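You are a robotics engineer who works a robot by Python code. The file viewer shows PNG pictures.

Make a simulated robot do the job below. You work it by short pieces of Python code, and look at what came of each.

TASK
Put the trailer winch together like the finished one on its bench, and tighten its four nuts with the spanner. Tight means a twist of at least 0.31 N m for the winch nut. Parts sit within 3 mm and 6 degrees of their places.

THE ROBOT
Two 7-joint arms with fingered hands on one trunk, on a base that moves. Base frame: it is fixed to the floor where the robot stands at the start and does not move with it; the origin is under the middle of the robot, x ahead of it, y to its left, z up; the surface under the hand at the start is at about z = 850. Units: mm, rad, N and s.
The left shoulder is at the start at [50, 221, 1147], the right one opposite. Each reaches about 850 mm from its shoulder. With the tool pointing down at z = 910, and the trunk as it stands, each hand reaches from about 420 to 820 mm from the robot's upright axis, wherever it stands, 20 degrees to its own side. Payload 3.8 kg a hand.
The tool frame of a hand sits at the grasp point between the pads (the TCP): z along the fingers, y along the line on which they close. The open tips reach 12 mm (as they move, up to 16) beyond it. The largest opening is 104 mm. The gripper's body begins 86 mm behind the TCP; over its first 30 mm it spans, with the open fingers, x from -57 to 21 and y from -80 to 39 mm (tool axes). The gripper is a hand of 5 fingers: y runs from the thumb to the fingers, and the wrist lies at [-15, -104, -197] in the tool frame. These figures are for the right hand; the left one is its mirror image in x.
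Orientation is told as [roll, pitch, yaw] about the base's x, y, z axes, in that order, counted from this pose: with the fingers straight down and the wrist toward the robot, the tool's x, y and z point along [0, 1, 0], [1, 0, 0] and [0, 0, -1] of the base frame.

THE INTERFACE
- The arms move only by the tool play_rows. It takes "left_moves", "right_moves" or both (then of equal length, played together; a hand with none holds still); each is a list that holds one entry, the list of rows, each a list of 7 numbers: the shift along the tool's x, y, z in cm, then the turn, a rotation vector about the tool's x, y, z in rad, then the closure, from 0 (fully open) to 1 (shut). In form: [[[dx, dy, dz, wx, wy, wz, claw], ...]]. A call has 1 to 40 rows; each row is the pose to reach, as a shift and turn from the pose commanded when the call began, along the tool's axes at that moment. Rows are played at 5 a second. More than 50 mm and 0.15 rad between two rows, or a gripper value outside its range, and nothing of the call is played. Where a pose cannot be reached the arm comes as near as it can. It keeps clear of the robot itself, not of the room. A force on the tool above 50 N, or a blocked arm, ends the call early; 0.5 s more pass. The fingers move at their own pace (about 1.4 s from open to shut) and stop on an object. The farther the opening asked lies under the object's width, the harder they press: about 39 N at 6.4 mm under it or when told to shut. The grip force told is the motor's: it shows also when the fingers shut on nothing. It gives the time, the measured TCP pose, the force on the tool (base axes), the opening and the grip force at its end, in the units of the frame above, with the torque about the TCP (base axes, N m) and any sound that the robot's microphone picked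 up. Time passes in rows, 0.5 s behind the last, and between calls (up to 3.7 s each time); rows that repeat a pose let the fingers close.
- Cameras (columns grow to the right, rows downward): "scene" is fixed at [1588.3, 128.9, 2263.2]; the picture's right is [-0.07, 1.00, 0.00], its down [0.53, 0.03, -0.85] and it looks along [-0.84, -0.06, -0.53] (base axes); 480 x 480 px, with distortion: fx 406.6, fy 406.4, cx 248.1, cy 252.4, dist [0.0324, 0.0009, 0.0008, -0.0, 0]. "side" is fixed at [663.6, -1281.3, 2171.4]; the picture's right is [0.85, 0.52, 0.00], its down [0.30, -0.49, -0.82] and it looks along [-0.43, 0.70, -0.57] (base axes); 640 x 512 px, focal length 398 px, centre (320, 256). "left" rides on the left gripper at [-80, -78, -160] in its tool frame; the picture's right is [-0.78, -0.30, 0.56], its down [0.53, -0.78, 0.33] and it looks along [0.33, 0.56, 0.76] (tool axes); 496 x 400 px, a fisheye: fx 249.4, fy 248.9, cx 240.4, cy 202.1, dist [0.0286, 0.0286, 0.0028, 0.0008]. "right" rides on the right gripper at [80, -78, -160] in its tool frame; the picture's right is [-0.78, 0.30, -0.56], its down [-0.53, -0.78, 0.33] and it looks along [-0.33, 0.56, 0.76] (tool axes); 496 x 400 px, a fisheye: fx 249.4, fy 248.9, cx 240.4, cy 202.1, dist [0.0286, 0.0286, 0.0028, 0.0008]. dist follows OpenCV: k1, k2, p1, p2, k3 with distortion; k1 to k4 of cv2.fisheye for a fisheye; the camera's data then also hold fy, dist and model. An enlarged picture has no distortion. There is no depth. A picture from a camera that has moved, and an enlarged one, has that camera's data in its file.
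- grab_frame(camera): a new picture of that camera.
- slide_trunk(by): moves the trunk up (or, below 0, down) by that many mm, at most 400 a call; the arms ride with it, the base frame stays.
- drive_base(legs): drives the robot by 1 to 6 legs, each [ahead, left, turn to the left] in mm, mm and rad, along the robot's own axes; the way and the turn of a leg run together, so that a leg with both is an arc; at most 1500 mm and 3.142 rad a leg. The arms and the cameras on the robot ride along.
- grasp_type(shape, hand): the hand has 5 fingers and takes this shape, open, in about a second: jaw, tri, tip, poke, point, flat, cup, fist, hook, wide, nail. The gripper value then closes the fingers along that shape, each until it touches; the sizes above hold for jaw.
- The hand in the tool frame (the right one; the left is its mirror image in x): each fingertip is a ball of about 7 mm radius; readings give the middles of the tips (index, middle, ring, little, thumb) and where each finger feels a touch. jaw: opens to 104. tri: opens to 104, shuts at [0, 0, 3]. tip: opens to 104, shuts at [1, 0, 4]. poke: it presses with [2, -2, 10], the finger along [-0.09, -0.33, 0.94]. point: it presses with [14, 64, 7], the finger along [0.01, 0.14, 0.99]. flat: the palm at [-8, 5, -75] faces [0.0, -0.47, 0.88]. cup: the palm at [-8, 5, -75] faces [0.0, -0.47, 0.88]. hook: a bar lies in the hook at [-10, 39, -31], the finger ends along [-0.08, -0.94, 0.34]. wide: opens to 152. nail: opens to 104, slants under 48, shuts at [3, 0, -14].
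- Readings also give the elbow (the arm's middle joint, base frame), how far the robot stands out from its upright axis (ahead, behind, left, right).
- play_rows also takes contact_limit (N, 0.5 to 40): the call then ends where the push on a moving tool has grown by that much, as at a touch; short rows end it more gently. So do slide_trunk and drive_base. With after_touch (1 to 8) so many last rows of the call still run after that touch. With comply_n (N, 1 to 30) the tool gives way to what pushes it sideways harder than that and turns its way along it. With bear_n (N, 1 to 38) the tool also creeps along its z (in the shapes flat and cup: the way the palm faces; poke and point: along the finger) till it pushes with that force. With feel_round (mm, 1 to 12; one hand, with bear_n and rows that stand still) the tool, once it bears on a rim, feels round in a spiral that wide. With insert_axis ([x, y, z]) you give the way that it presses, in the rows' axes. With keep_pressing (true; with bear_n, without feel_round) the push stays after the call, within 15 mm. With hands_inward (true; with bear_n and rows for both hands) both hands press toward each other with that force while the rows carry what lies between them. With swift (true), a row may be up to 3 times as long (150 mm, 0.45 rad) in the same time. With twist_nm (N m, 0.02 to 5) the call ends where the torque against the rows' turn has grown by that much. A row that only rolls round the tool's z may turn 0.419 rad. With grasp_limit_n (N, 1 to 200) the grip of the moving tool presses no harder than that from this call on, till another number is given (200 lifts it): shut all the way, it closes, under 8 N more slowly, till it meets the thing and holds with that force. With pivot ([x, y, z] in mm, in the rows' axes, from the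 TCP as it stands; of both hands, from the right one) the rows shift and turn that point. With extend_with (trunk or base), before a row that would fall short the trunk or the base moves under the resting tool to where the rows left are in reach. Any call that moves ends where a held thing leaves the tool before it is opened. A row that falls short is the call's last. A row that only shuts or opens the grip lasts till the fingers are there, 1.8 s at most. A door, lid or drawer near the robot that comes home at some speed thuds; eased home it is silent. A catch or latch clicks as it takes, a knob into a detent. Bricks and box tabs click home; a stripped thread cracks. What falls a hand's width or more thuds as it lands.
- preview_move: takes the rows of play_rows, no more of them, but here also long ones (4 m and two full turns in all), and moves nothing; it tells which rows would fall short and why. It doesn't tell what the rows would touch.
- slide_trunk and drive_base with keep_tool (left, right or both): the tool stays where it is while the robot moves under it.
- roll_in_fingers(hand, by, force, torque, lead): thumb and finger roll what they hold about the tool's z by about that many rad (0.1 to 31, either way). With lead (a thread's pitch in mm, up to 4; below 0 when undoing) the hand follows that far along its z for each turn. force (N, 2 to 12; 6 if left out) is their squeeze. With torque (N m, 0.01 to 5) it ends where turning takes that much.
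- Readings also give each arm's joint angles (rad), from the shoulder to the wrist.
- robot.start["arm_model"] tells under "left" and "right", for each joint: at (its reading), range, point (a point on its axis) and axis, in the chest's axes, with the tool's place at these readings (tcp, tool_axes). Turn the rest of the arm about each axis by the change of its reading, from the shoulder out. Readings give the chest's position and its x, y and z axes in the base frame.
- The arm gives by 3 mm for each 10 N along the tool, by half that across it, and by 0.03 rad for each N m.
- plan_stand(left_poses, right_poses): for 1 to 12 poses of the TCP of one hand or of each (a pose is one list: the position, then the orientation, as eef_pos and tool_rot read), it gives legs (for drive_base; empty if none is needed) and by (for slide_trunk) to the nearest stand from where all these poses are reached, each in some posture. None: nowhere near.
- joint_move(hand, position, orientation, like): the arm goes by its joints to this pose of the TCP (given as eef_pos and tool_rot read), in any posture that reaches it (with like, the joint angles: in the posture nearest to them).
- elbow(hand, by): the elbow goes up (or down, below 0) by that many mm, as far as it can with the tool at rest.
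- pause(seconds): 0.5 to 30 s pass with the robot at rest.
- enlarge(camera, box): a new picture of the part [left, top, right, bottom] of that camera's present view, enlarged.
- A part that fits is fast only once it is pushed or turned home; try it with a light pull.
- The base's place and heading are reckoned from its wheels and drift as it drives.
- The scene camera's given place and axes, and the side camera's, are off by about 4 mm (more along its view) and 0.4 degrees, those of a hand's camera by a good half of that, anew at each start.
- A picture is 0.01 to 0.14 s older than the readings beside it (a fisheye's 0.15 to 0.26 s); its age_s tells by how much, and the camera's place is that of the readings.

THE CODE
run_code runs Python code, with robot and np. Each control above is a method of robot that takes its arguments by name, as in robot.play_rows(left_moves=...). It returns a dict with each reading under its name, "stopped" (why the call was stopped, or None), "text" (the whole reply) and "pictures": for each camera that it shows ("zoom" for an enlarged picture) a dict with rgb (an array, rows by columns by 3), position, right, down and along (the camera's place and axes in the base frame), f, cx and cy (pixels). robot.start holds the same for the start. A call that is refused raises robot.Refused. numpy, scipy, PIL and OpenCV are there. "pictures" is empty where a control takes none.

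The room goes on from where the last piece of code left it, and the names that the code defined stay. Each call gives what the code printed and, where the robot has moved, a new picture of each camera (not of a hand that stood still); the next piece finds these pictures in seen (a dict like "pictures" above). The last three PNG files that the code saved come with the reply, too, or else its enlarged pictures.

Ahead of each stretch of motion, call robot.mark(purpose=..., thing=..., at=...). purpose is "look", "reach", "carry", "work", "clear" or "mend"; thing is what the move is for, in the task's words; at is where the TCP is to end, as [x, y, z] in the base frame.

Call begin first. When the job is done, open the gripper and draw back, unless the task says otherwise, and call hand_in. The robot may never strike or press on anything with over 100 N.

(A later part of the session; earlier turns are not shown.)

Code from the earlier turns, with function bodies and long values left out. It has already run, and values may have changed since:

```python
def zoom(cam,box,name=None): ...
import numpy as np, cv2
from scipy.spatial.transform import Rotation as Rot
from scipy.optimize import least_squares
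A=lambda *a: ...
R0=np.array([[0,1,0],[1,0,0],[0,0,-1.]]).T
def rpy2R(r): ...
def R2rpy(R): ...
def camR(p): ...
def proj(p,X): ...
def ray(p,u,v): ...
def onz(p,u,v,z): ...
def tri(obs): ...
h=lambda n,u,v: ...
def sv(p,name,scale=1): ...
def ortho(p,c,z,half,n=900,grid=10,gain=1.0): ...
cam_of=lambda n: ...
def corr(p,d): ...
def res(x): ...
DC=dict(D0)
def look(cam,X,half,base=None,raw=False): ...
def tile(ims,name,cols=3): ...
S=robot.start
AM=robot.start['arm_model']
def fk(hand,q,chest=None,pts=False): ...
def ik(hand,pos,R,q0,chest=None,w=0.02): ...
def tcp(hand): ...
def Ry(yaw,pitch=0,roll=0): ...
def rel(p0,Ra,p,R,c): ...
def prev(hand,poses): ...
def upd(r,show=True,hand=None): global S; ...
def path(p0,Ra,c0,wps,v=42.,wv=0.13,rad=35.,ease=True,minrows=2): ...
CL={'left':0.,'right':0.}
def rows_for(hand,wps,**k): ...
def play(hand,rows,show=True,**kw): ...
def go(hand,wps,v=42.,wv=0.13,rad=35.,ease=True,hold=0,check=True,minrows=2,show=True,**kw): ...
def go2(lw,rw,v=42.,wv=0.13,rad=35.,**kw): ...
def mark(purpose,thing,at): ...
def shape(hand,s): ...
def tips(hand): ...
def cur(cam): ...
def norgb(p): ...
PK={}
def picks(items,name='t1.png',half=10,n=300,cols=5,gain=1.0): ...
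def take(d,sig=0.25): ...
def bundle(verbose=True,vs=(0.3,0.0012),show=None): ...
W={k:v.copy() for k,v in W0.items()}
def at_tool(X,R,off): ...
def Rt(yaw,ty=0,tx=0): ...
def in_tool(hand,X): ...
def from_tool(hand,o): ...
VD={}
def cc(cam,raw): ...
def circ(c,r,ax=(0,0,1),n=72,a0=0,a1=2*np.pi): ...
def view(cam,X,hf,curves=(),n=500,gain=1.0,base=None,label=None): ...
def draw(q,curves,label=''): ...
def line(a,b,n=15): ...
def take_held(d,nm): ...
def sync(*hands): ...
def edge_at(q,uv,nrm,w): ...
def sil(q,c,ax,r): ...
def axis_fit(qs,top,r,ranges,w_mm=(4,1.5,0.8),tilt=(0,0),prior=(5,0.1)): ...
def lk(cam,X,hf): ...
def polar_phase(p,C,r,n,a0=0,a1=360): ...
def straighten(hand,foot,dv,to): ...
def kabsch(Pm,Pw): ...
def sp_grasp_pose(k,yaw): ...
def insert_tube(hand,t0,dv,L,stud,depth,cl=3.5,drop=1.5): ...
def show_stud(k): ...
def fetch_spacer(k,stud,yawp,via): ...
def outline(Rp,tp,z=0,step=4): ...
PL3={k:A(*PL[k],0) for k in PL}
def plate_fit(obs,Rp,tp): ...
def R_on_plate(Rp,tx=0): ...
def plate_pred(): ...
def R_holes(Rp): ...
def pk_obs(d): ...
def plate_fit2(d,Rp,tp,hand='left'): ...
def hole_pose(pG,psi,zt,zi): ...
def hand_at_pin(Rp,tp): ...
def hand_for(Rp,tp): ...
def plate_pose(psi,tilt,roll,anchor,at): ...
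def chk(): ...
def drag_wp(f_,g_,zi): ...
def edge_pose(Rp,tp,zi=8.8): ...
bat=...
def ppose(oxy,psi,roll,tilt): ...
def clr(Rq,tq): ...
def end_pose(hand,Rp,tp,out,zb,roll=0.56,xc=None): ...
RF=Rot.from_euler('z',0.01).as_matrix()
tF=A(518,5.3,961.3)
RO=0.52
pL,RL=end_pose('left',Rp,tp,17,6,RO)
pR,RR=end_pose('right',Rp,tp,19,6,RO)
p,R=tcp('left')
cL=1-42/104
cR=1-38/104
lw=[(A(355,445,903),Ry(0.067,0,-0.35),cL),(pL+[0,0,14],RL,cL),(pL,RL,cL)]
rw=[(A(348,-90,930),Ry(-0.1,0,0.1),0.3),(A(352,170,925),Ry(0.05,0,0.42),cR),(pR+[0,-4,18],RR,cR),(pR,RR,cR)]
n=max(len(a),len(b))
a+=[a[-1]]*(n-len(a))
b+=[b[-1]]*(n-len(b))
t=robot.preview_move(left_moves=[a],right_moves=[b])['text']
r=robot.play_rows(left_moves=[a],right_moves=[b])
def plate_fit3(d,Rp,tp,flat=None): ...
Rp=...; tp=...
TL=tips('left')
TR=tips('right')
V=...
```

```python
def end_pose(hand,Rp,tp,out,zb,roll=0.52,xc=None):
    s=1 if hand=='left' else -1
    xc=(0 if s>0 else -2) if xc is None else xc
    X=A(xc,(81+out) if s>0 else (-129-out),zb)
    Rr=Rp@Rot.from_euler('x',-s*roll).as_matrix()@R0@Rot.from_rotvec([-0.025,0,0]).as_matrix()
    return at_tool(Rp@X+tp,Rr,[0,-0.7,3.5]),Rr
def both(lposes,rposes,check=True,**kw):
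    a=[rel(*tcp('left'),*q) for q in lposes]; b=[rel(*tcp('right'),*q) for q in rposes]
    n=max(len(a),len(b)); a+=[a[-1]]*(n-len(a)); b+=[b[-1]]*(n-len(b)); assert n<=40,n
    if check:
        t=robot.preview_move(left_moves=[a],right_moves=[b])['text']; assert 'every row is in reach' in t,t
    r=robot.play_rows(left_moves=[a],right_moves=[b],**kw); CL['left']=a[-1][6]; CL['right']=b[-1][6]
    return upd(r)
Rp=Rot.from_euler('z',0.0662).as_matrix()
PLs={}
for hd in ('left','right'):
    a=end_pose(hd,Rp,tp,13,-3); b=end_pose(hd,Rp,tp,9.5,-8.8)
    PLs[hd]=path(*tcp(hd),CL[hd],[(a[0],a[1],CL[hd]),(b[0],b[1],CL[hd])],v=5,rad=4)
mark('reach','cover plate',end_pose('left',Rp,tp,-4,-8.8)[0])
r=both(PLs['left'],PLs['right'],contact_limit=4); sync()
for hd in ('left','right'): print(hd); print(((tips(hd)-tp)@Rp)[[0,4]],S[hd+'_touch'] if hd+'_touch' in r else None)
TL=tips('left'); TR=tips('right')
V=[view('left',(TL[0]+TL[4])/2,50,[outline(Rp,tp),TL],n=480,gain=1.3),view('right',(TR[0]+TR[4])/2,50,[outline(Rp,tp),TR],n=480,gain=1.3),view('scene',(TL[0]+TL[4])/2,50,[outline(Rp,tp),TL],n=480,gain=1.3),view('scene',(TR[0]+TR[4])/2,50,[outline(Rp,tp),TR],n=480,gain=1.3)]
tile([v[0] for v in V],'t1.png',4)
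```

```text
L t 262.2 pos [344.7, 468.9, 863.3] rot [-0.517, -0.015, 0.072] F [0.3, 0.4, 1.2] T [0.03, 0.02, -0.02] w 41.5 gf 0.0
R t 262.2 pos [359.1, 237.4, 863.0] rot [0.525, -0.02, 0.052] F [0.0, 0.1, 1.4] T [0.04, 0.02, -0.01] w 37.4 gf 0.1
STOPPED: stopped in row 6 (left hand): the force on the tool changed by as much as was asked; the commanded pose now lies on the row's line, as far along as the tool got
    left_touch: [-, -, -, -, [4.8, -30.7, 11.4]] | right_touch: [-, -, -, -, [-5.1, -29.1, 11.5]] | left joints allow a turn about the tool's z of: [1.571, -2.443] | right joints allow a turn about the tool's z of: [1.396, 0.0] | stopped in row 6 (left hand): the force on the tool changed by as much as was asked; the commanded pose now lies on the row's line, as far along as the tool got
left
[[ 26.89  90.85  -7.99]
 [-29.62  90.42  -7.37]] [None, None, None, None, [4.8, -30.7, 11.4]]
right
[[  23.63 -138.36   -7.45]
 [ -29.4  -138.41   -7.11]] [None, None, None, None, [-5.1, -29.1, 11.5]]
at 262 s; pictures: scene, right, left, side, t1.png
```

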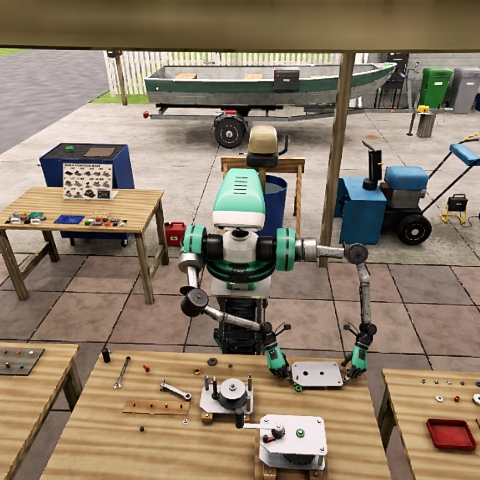

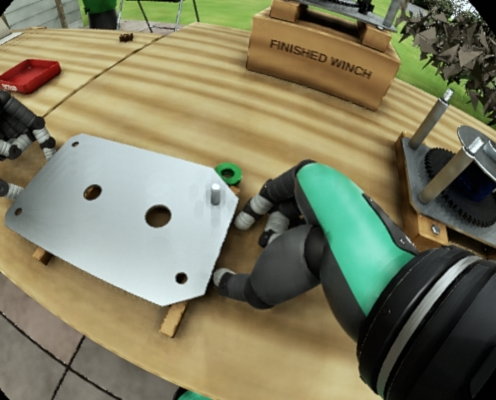

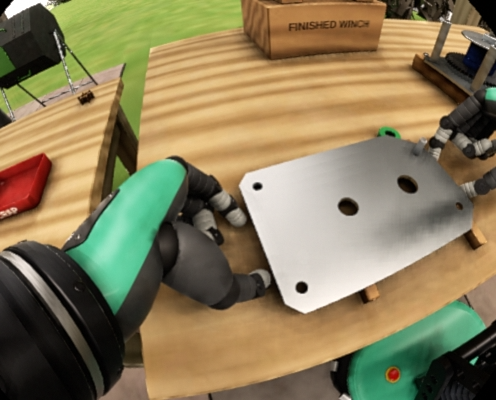

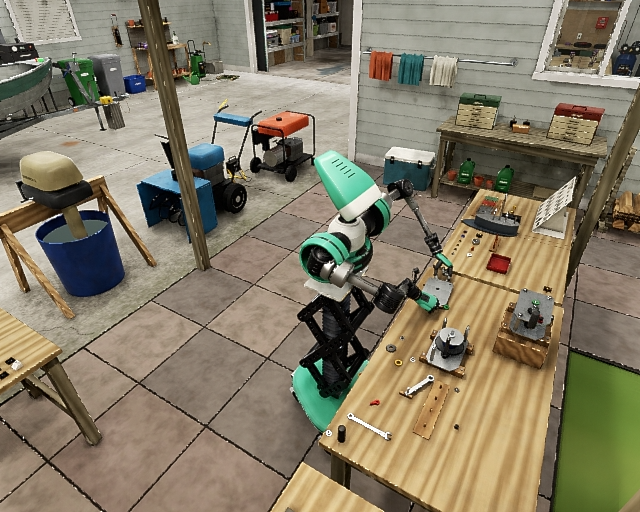

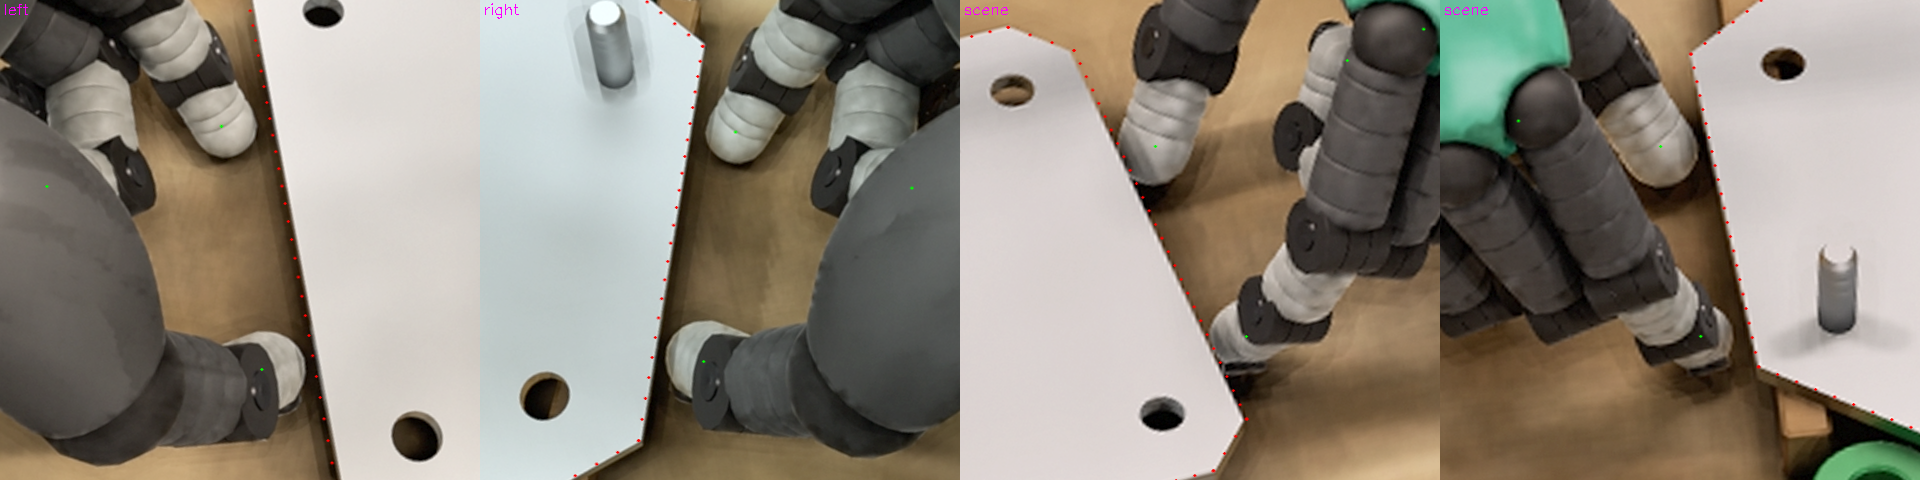

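```python
ey=Rp[:,1]
def shift_poses(hd,d,v=3.,hold=0,dR=None):
    p,R=tcp(hd); ps=path(p,R,CL[hd],[(p+A(d),R if dR is None else dR@R,CL[hd])],v=v); return ps+[ps[-1]]*hold
r=both(shift_poses('left',-12.7*ey+[0,0,0.3],3,2),shift_poses('right',2.6*ey+[0,0,0.3],1,2),contact_limit=16); sync()
for hd in ('left','right'): print(hd); print(((tips(hd)-tp)@Rp)[[0,4]],S[hd+'_fingertips'][0],S[hd+'_fingertips'][4])
TL=tips('left'); TR=tips('right'); t2=tp-5*ey
V=[view('left',(TL[0]+TL[4])/2,50,[outline(Rp,t2),TL],n=480,gain=1.3),view('right',(TR[0]+TR[4])/2,50,[outline(Rp,t2),TR],n=480,gain=1.3),view('scene',(TL[0]+TL[4])/2,50,[outline(Rp,t2),TL],n=480,gain=1.3),view('scene',(TR[0]+TR[4])/2,50,[outline(Rp,t2),TR],n=480,gain=1.3)]
tile([v[0] for v in V],'t1.png',4)
```

```text
L t 264.5 pos [344.8, 460.2, 863.2] rot [-0.514, -0.019, 0.076] F [-0.3, 7.7, 0.3] T [0.02, 0.06, -0.02] w 40.2 gf 0.0
R t 264.5 pos [359.6, 238.4, 864.4] rot [0.521, -0.02, 0.053] F [0.4, -3.7, 2.8] T [-0.02, 0.14, 0.06] w 38.8 gf 5.8
    left_mean force: [-0.52, 6.84, 1.02] | left_touch: [[-4.8, 29.0, 2.5], -, -, -, [-0.3, -30.4, 6.0]] | right_mean force: [-0.08, -2.88, 1.62] | right_touch: [[6.3, 26.3, 3.6], -, -, -, [-0.8, -27.6, 8.1]] | left joints allow a turn about the tool's z of: [1.745, -2.443] | right joints allow a turn about the tool's z of: [1.222, 0.0]
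left
[[ 28.87  81.13  -7.43]
 [-30.25  82.25  -7.39]] [0.3, 29.9, 5.0] [1.2, -29.2, 3.1]
right
[[  24.32 -137.89   -6.09]
 [ -29.27 -137.22   -6.99]] [-0.1, 26.2, 2.7] [-0.1, -27.4, 2.6]
at 265 s; pictures: scene, left, side, t1.png
```

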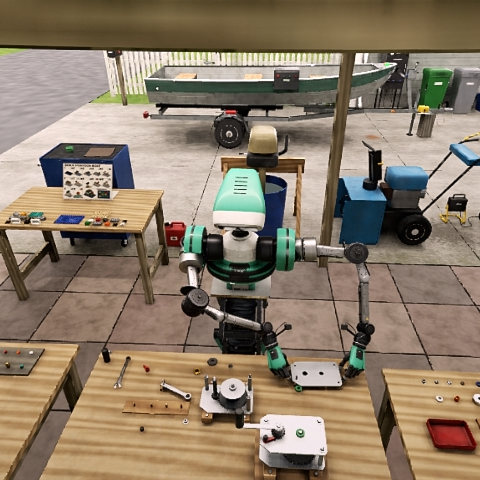

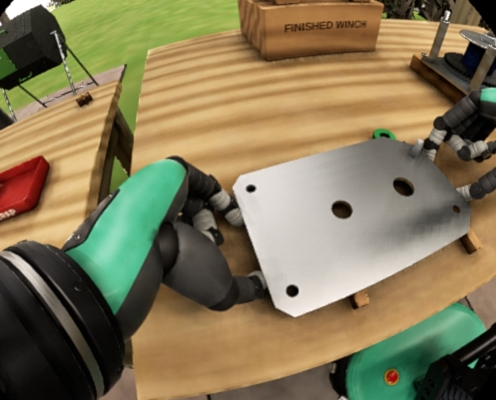

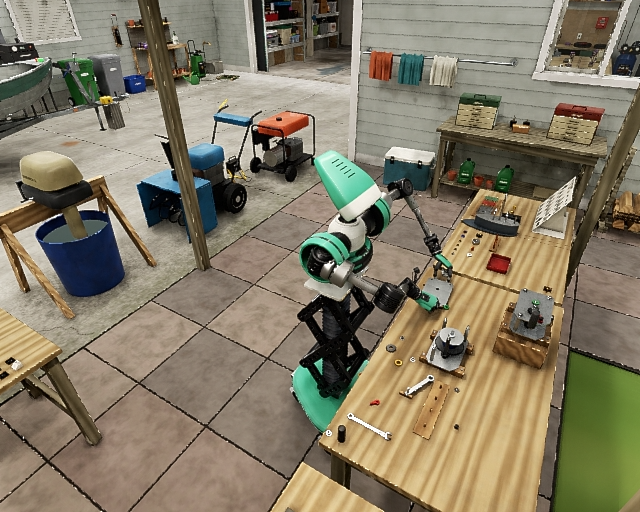

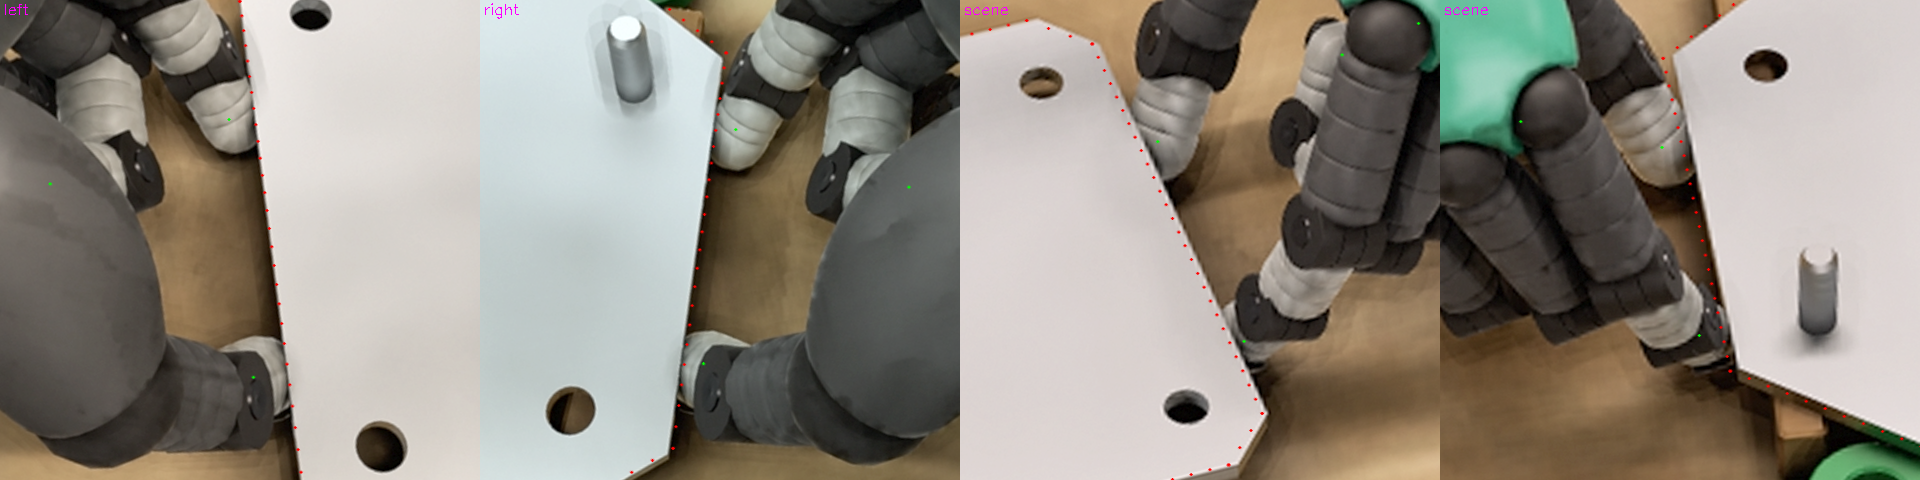

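```python
mark('carry','cover plate',[517,93,955])
def seq(hd,ds,v,hold=0):
    p,R=tcp(hd); ps=[]; a=p
    for d,n in ds:
        b=p+A(d); ps+=[(a+(b-a)*(i+1)/n,R,CL[hd]) for i in range(n)]; a=b
    return ps+[ps[-1]]*hold
r=both(seq('left',[(-3*ey+[0,0,0.3],2),(-3.5*ey+[0,0,2],1),(-3.5*ey+[0,0,12],4)],3,3),seq('right',[(3*ey+[0,0,0.0],2),(3.5*ey+[0,0,1.7],1),(3.5*ey+[0,0,11.7],4)],3,3)); sync()
t2=tp-4*ey+[0,0,10]
for hd in ('left','right'): print(hd); print(((tips(hd)-t2)@Rp)[[0,4]],S[hd+'_fingertips'][0],S[hd+'_fingertips'][4])
for k in PL3: W['q'+k]=Rp@PL3[k]+t2
picks([('left','qpA',12),('left','qpB',12),('left','qpG',14),('left','qpY',16),('left','qpC',12),('right','qpC',12),('right','qpY',16),('right','qpP',12),('right','qpG',14),('right','qpA',12),('scene','qpA',12),('scene','qpB',12),('scene','qpC',12),('scene','qpP',12),('side','qpB',12)])
```

```text
L t 267.0 pos [345.9, 457.1, 873.8] rot [-0.509, -0.02, 0.078] F [-0.7, 9.9, -4.4] T [0.03, -0.04, 0.03] w 41.7 gf 0.0
R t 267.0 pos [360.9, 238.3, 869.9] rot [0.516, -0.018, 0.046] F [0.6, -9.0, -4.1] T [-0.06, 0.01, -0.04] w 33.2 gf 0.6
    left_mean force: [-0.71, 10.01, -3.77] | left_touch: [[-5.5, 28.9, 3.0], -, -, -, [-6.1, -30.4, 1.7]] | right_mean force: [0.74, -9.85, -4.16] | right_touch: [[4.4, 24.8, 2.7], -, -, -, [3.0, -24.0, 1.5]] | left joints allow a turn about the tool's z of: [5.585, -2.443] | right joints allow a turn about the tool's z of: [1.222, 0.0]
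left
[[ 28.18  83.    -6.35]
 [-29.62  82.67  -7.17]] [-0.5, 28.3, 3.8] [-0.4, -29.5, 3.3]
right
[[  24.28 -133.2   -11.14]
 [ -23.48 -135.68  -11.74]] [-1.3, 24.5, 3.9] [-4.2, -23.2, 2.0]
at 267 s; pictures: scene, right, left, side, t1.png
```

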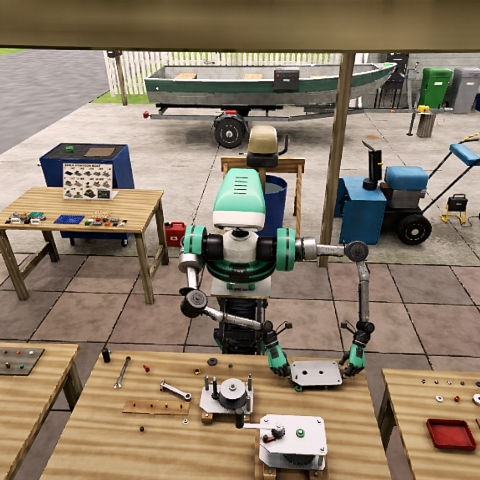

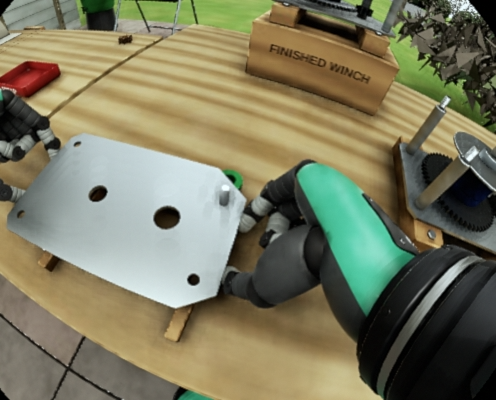

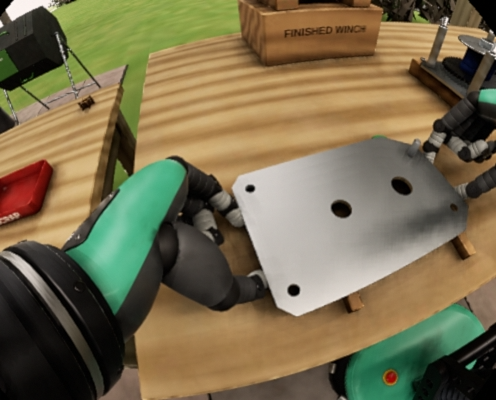

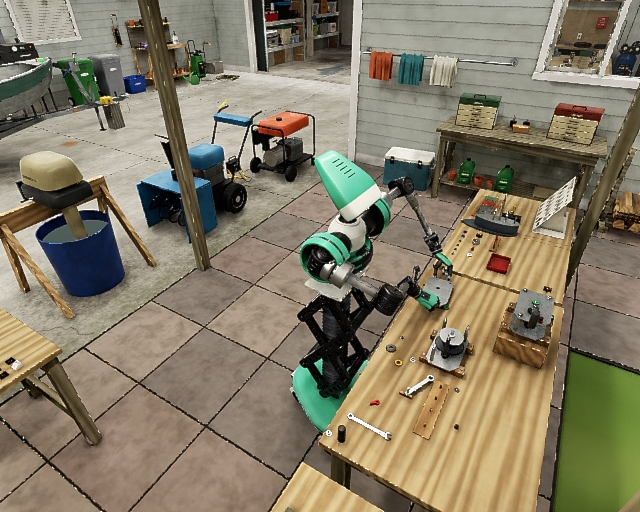

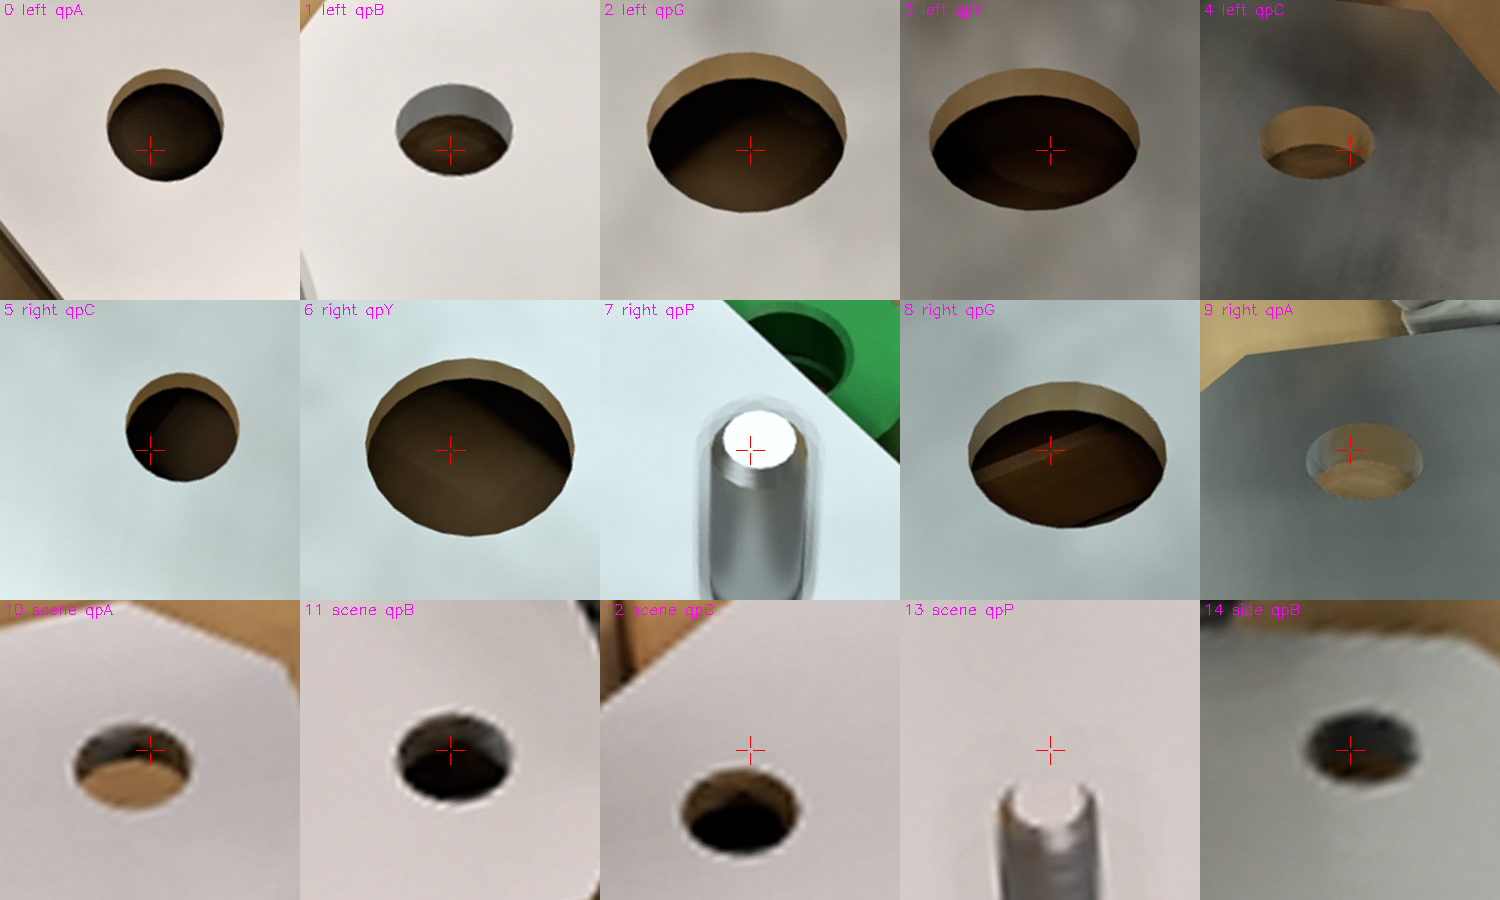

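```python
Rq,tq=plate_fit3({0:(165,125),1:(454.5,130),2:(747,132),3:(1034.5,139),4:(1316,142),5:(182,427),6:(470,447),7:(760,439.5),8:(1067.5,455),9:(1364.5,462),10:(133,766),11:(455,757),12:(741,811),13:(1048,801),14:(1362,747)},Rp,t2)
for hd in ('left','right'): print(hd,((tips(hd)-tq)@Rq)[[0,4]].round(1).tolist())
def carry_poses(Rq,tq,wps,**k):
    ps=path(tq,Rq,0,[(a,b,0) for a,b in wps],**k); out=[]
    for hd in ('left','right'):
        p,R=tcp(hd); pl=Rq.T@(p-tq); Rl=Rq.T@R
        out.append([(t+Rr@pl,Rr@Rl,CL[hd]) for t,Rr,_ in ps])
    return out
Rz=lambda a: Rot.from_euler('z',a).as_matrix()
wps=[(A(354,362,925),Rz(0.066)),(A(385,200,1010),Rz(0.04)),(A(450,25,1018),Rz(0.012)),(A(518,5.3,1016),Rz(0.01))]
a,b=carry_poses(Rq,tq,wps,v=24,rad=45); print(len(a))
ra=[rel(*tcp('left'),*q) for q in a]; rb=[rel(*tcp('right'),*q) for q in b]
print(robot.preview_move(left_moves=[ra],right_moves=[rb])['text'])
```

```text
left view [-0.11  0.34  1.13] [ 0.6   1.5  -0.27]
right view [ 0.59 -0.05 -0.76] [-1.1  -1.02  0.23]
plate [354.16 372.21 876.92] [0.0149, -0.0046, 0.0813] res(sigma) [0.3 0.5 0.9 0.4 0.3 1.6 1.2 0.1 0.7 0.3 0.5 0.5 0.5 0.7 0.3]
left [[27.4, 83.3, -6.9], [-30.4, 83.9, -7.4]]
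right [[20.2, -132.8, -8.4], [-27.6, -134.6, -8.8]]
23
every row is in reach
left fingertips at the last pose, as now bent (base frame): [[543.0, 85.0, 1014.0], [510.0, 119.0, 1052.0], [507.0, 136.0, 1051.0], [506.0, 150.0, 1050.0], [486.0, 85.0, 1014.0]]
right fingertips at the last pose, as now bent (base frame): [[539.0, -123.0, 1011.0], [510.0, -154.0, 1054.0], [507.0, -173.0, 1052.0], [507.0, -186.0, 1053.0], [492.0, -125.0, 1011.0]]
at 267 s; pictures: scene, side
```

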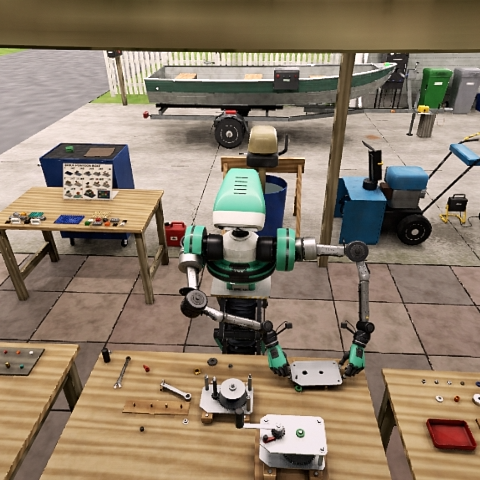

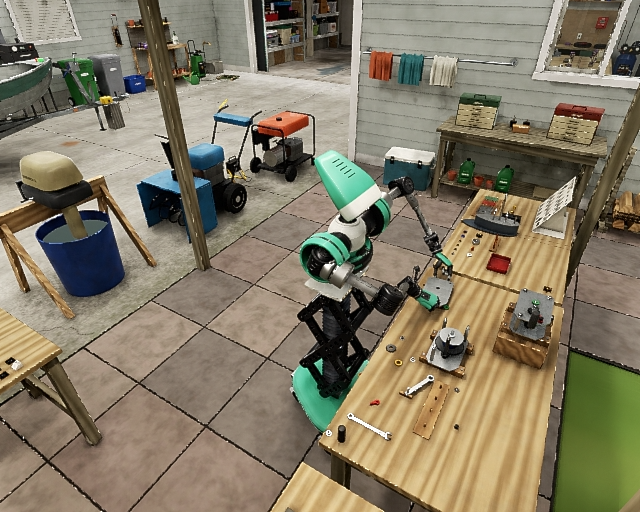

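```python
wps=[(A(354,364,920),Rz(0.07)),(A(385,190,1008),Rz(0.04))]
a,b=carry_poses(Rq,tq,wps,v=18,rad=40)
a=[(p_-ey*0.8*min(1,(i+1)/3),R_,c_) for i,(p_,R_,c_) in enumerate(a)]; b=[(p_+ey*0.8*min(1,(i+1)/3),R_,c_) for i,(p_,R_,c_) in enumerate(b)]
r=both(a,b,grasp_limit_n=25); sync()
Rq,tq=wps[-1][1],wps[-1][0]
for hd in ('left','right'): print(hd,((tips(hd)-tq)@Rq)[[0,4]].round(1).tolist(),S[hd+'_fingertips'][0],S[hd+'_fingertips'][4])
sq=(S['left_wrist_force'][1]-S['right_wrist_force'][1])/2; print('squeeze',sq)
if not r['stopped'] and 7.5<sq<17:
    wps=[(A(445,28,1018),Rz(0.012)),(A(518,5.3,1017),Rz(0.01))]
    a,b=carry_poses(Rq,tq,wps,v=18,rad=45)
    r=both(a,b); sync(); Rq,tq=wps[-1][1],wps[-1][0]
    for hd in ('left','right'): print(hd,((tips(hd)-tq)@Rq)[[0,4]].round(1).tolist(),S[hd+'_fingertips'][0],S[hd+'_fingertips'][4])
for k in PL3: W['q'+k]=Rq@PL3[k]+tq
picks([('left','qpA',12),('left','qpB',12),('left','qpY',16),('left','qpC',12),('left','b1',12),('right','qpC',12),('right','qpY',16),('right','qpP',12),('right','qpA',12),('right','b2',12),('scene','qpA',12),('scene','qpB',12),('scene','qpC',12),('scene','qpP',12),('side','qpB',12),('side','qpA',12),('side','qpG',14),('side','sNR',12),('left','b3',12),('right','b4',12)])
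print({k:W[k] for k in ('b1','b2','b3','b4')})
```

```text
L t 270.7 pos [379.8, 275.4, 1003.7] rot [-0.531, -0.009, 0.042] F [0.2, 9.8, -4.3] T [0.06, 0.07, 0.05] w 39.2 gf 0.7
R t 270.7 pos [385.8, 56.9, 1004.5] rot [0.505, -0.013, 0.011] F [0.0, -8.9, -3.3] T [0.03, -0.05, 0.02] w 34.4 gf 0.8
    left_touch: [[-3.3, 26.6, 3.2], -, -, -, [-0.9, -26.9, 9.1]] | right_touch: [[5.0, 28.9, -3.0], -, -, -, [-0.5, -25.0, 2.6]] | left joints allow a turn about the tool's z of: [6.283, -2.269] | right joints allow a turn about the tool's z of: [5.061, -2.793]
left [[24.7, 83.0, -7.8], [-26.6, 86.1, -7.2]] [0.4, 25.9, 4.4] [2.6, -25.4, 1.8]
right [[20.9, -130.7, -6.2], [-30.4, -134.7, -9.3]] [0.1, 25.3, 3.8] [-5.9, -25.9, 3.3]
squeeze 9.350000000000001
L t 274.4 pos [513.5, 89.7, 1014.9] rot [-0.529, -0.01, 0.01] F [0.5, 8.1, -4.6] T [0.03, 0.02, 0.07] w 39.1 gf 0.6
R t 274.4 pos [514.0, -126.4, 1012.8] rot [0.507, -0.016, -0.02] F [-1.2, -8.3, -3.4] T [-0.02, -0.05, 0.04] w 34.5 gf 0.9
    left_touch: [[-4.0, 27.0, 2.7], -, -, -, [0.9, -28.9, 10.2]] | right_touch: [[5.1, 29.3, -2.7], -, -, -, [0.2, -25.4, 3.5]] | left joints allow a turn about the tool's z of: [0.349, -0.873] | right joints allow a turn about the tool's z of: [5.934, -2.094]
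left [[24.1, 83.3, -6.1], [-30.4, 86.4, -6.6]] [0.9, 27.2, 4.1] [3.5, -27.3, 2.4]
right [[20.3, -130.6, -7.0], [-31.0, -134.5, -10.3]] [0.1, 25.3, 3.8] [-5.9, -25.9, 3.3]
{'b1': array([438.66,  54.67, 883.57]), 'b2': array([440.09, -90.33, 883.83]), 'b3': array([598.43, -88.85, 883.21]), 'b4': array([596.87,  56.03, 883.19])}
at 274 s; pictures: scene, right, left, side, t1.png
```

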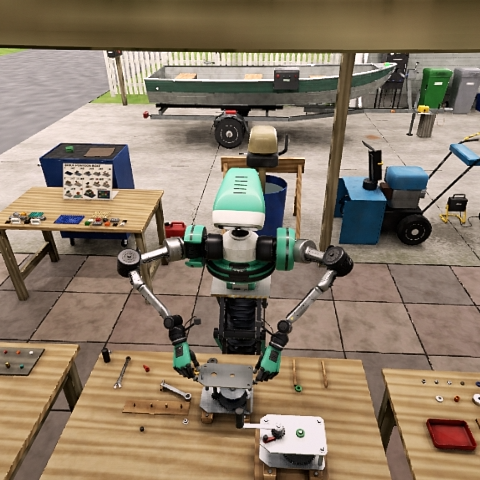

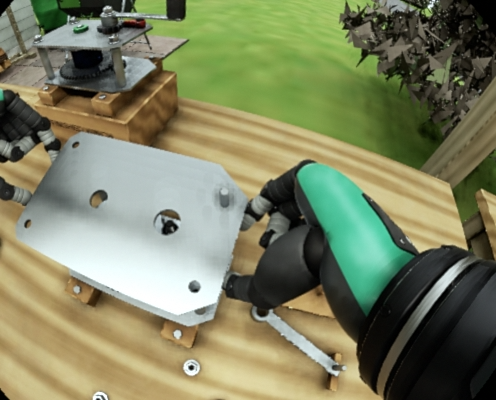

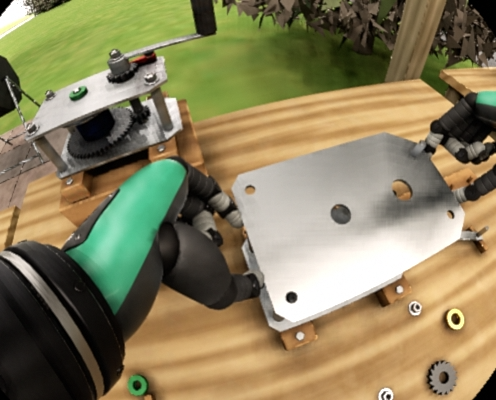

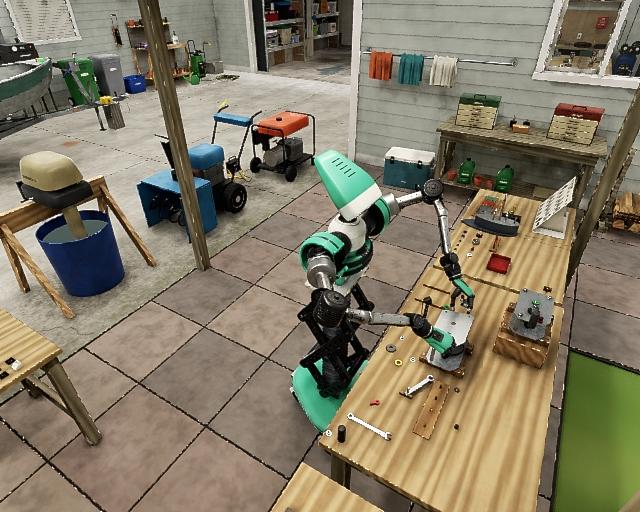

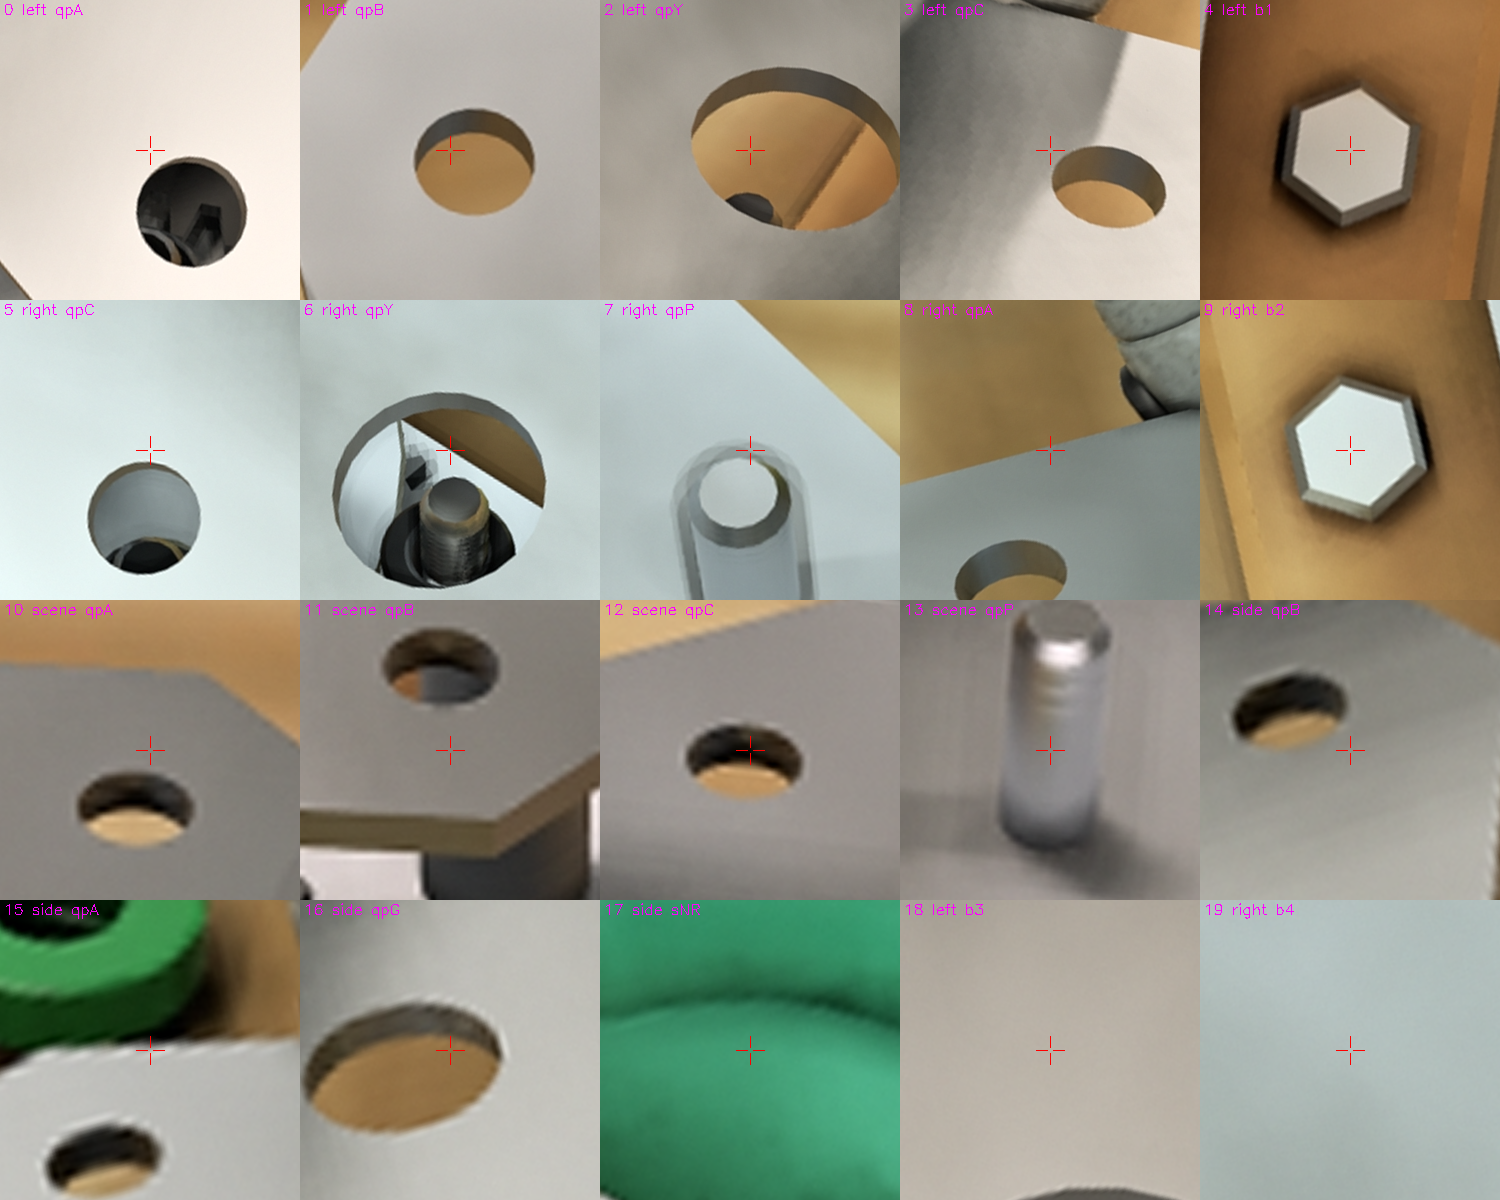

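```python
Rq,tq=plate_fit3({0:(191.5,212),1:(474.5,162),2:(797,149),3:(1109,186.5),4:(1351,150),5:(144,518),6:(439,490),7:(738,493),8:(1011,580),9:(1356,446),10:(135,808),11:(441,667),12:(744,761),13:(1061,624),14:(1289,711),15:(104,1161),16:(403,1067)},Rq,tq)
for hd in ('left','right'): print(hd,((tips(hd)-tq)@Rq)[[0,4]].round(1).tolist())
print('pY',Rq@PL3['pY']+tq,'pin',W['pin'] if 'pin' in W else list(W))
TL=tips('left'); TR=tips('right')
V=[view('right',(TL[0]+TL[4])/2,50,[outline(Rq,tq),TL],n=480,gain=1.3),view('left',(TR[0]+TR[4])/2,50,[outline(Rq,tq),TR],n=480,gain=1.3),view('scene',(TL[0]+TL[4])/2,50,[outline(Rq,tq),TL],n=480,gain=1.3),view('scene',(TR[0]+TR[4])/2,50,[outline(Rq,tq),TR],n=480,gain=1.3),
view('left',(TL[0]+TL[4])/2,50,[outline(Rq,tq),TL],n=480,gain=1.3),view('right',(TR[0]+TR[4])/2,50,[outline(Rq,tq),TR],n=480,gain=1.3),view('side',(TL[0]+TL[4])/2,50,[outline(Rq,tq),TL],n=480,gain=1.3)]
tile([v[0] for v in V],'t1.png',4)
```

```text
left view [ 0.88 -0.48  1.12] [3.1  2.78 0.06]
right view [-0.49 -1.03 -1.4 ] [ 2.12 -2.14  1.32]
plate [ 513.56    4.02 1015.38] [-0.0277, -0.1596, 0.0144] res(sigma) [0.2 0.4 0.3 0.4 0.5 0.2 1.5 0.3 0.4 0.7 0.5 0.3 0.9 0.9 1.  0.9 0.6]
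left [[27.9, 84.6, -6.7], [-26.0, 87.7, 1.6]]
right [[23.0, -129.1, -12.7], [-28.2, -132.9, -7.9]]
pY [ 514.27  -66.65 1017.31] pin [ 518.76  -65.32 1005.77]
at 274 s; pictures: t1.png
```

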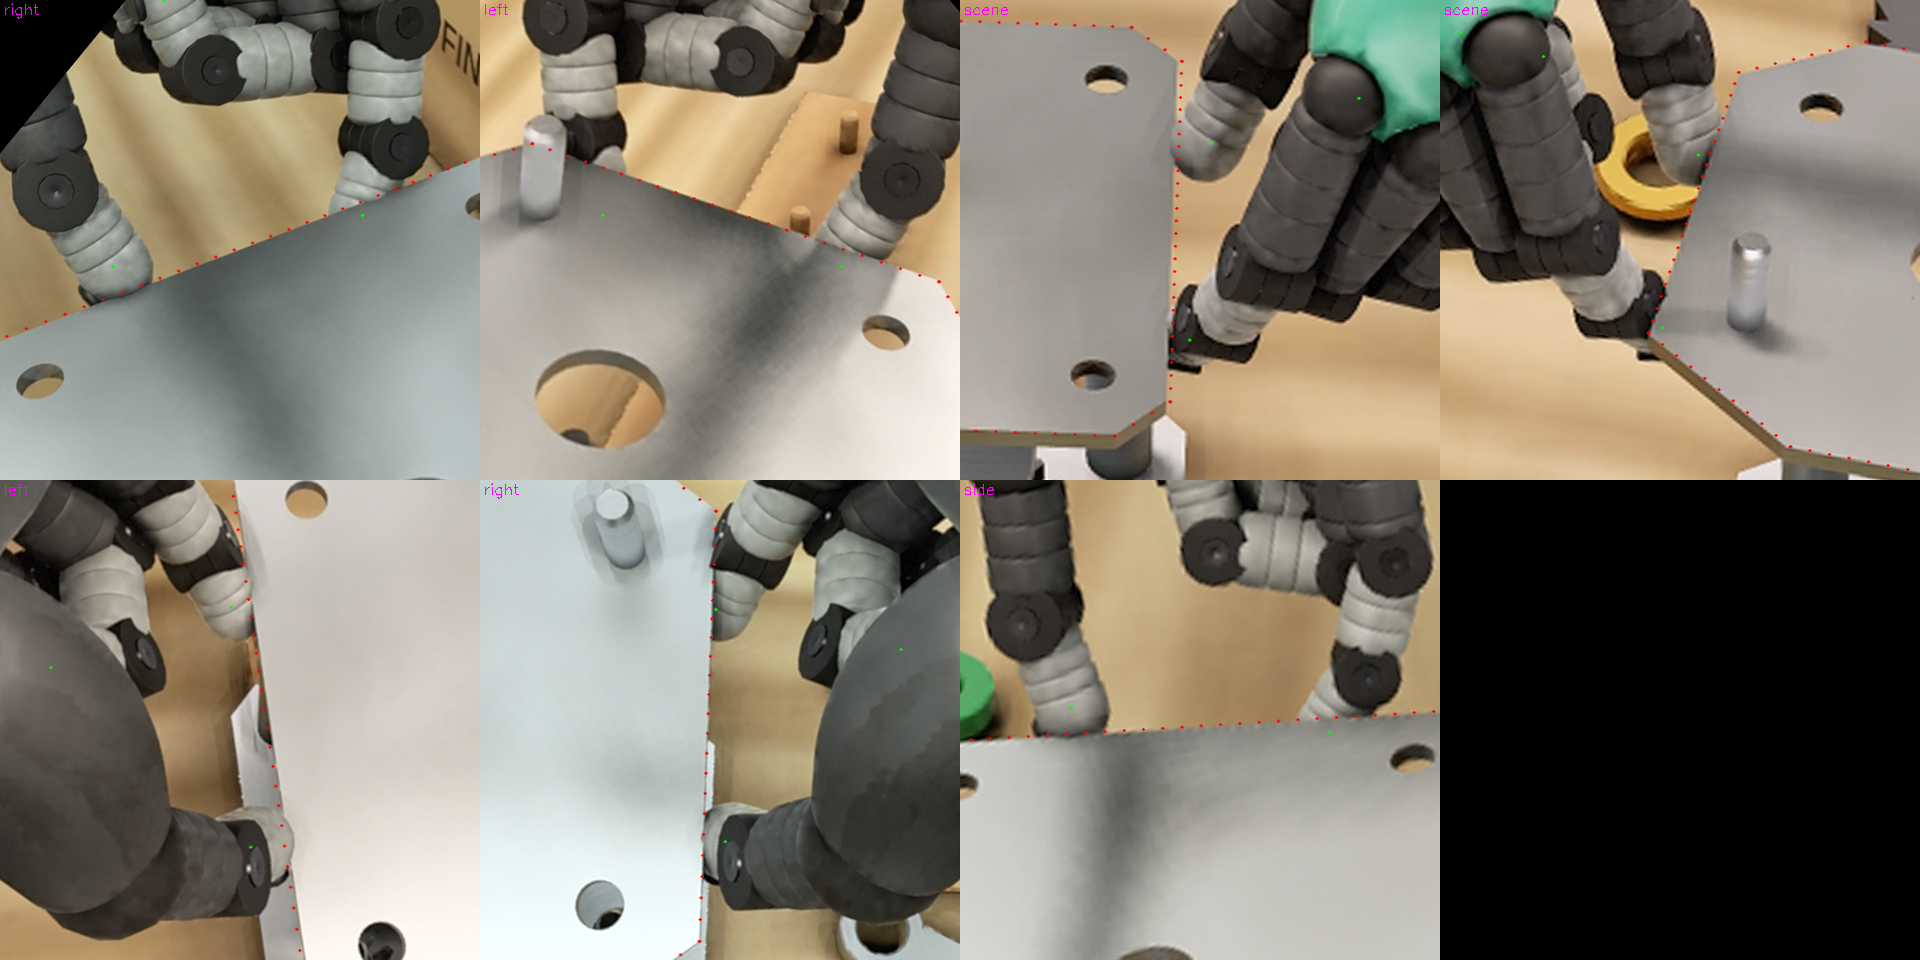

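```python
tT=A(518.05,5.35,0); RT=Rz(0.0098)
wps=[(tT+[0,0,1015],Rot.from_euler('xyz',[-0.008,-0.05,0.011]).as_matrix()),(tT+[0,0,1000.5],RT)]
a,b=carry_poses(Rq,tq,wps,v=4,wv=0.035,rad=3); print(len(a))
r=both(a,b,contact_limit=4); sync(); Rq,tq=wps[-1][1],wps[-1][0]
for hd in ('left','right'): print(hd,((tips(hd)-tq)@Rq)[[0,4]].round(1).tolist(),S[hd+'_fingertips'][0],S[hd+'_fingertips'][4])
for k in PL3: W['q'+k]=Rq@PL3[k]+tq
PI=[('left','qpA',12),('left','qpB',12),('left','qpC',12),('left','pin',12),('left','b1',12),('right','qpC',12),('right','pin',12),('right','qpP',12),('right','qpA',12),('right','b2',12),('scene','qpA',12),('scene','qpB',12),('scene','qpC',12),('scene','qpP',12),('scene','pin',12),('side','qpA',12),('side','qpB',12),('side','qpG',14),('left','b2',12),('right','b1',12)]
picks(PI)
```

```text
9
L t 276.7 pos [518.3, 91.5, 1002.0] rot [-0.499, 0.145, 0.012] F [0.2, 8.4, -4.3] T [0.07, 0.06, 0.02] w 39.2 gf 1.1
R t 276.7 pos [518.1, -125.8, 996.1] rot [0.53, 0.141, -0.023] F [0.7, -8.4, -4.0] T [0.0, -0.02, 0.06] w 34.7 gf 0.6
    left_touch: [[-3.8, 26.3, 4.3], -, -, -, [1.2, -29.0, 12.0]] | right_touch: [[5.8, 28.9, -3.2], -, -, -, [-1.3, -25.6, 3.4]] | left joints allow a turn about the tool's z of: [0.175, -0.524] | right joints allow a turn about the tool's z of: [2.618, -0.175]
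left [[28.4, 84.5, -6.8], [-26.3, 87.2, 1.0]] [1.0, 28.0, 3.6] [3.5, -27.3, 2.4]
right [[23.2, -129.1, -11.5], [-28.0, -132.8, -6.8]] [0.1, 25.3, 3.8] [-5.9, -25.9, 3.3]
at 277 s; pictures: scene, right, left, side, t1.png
```

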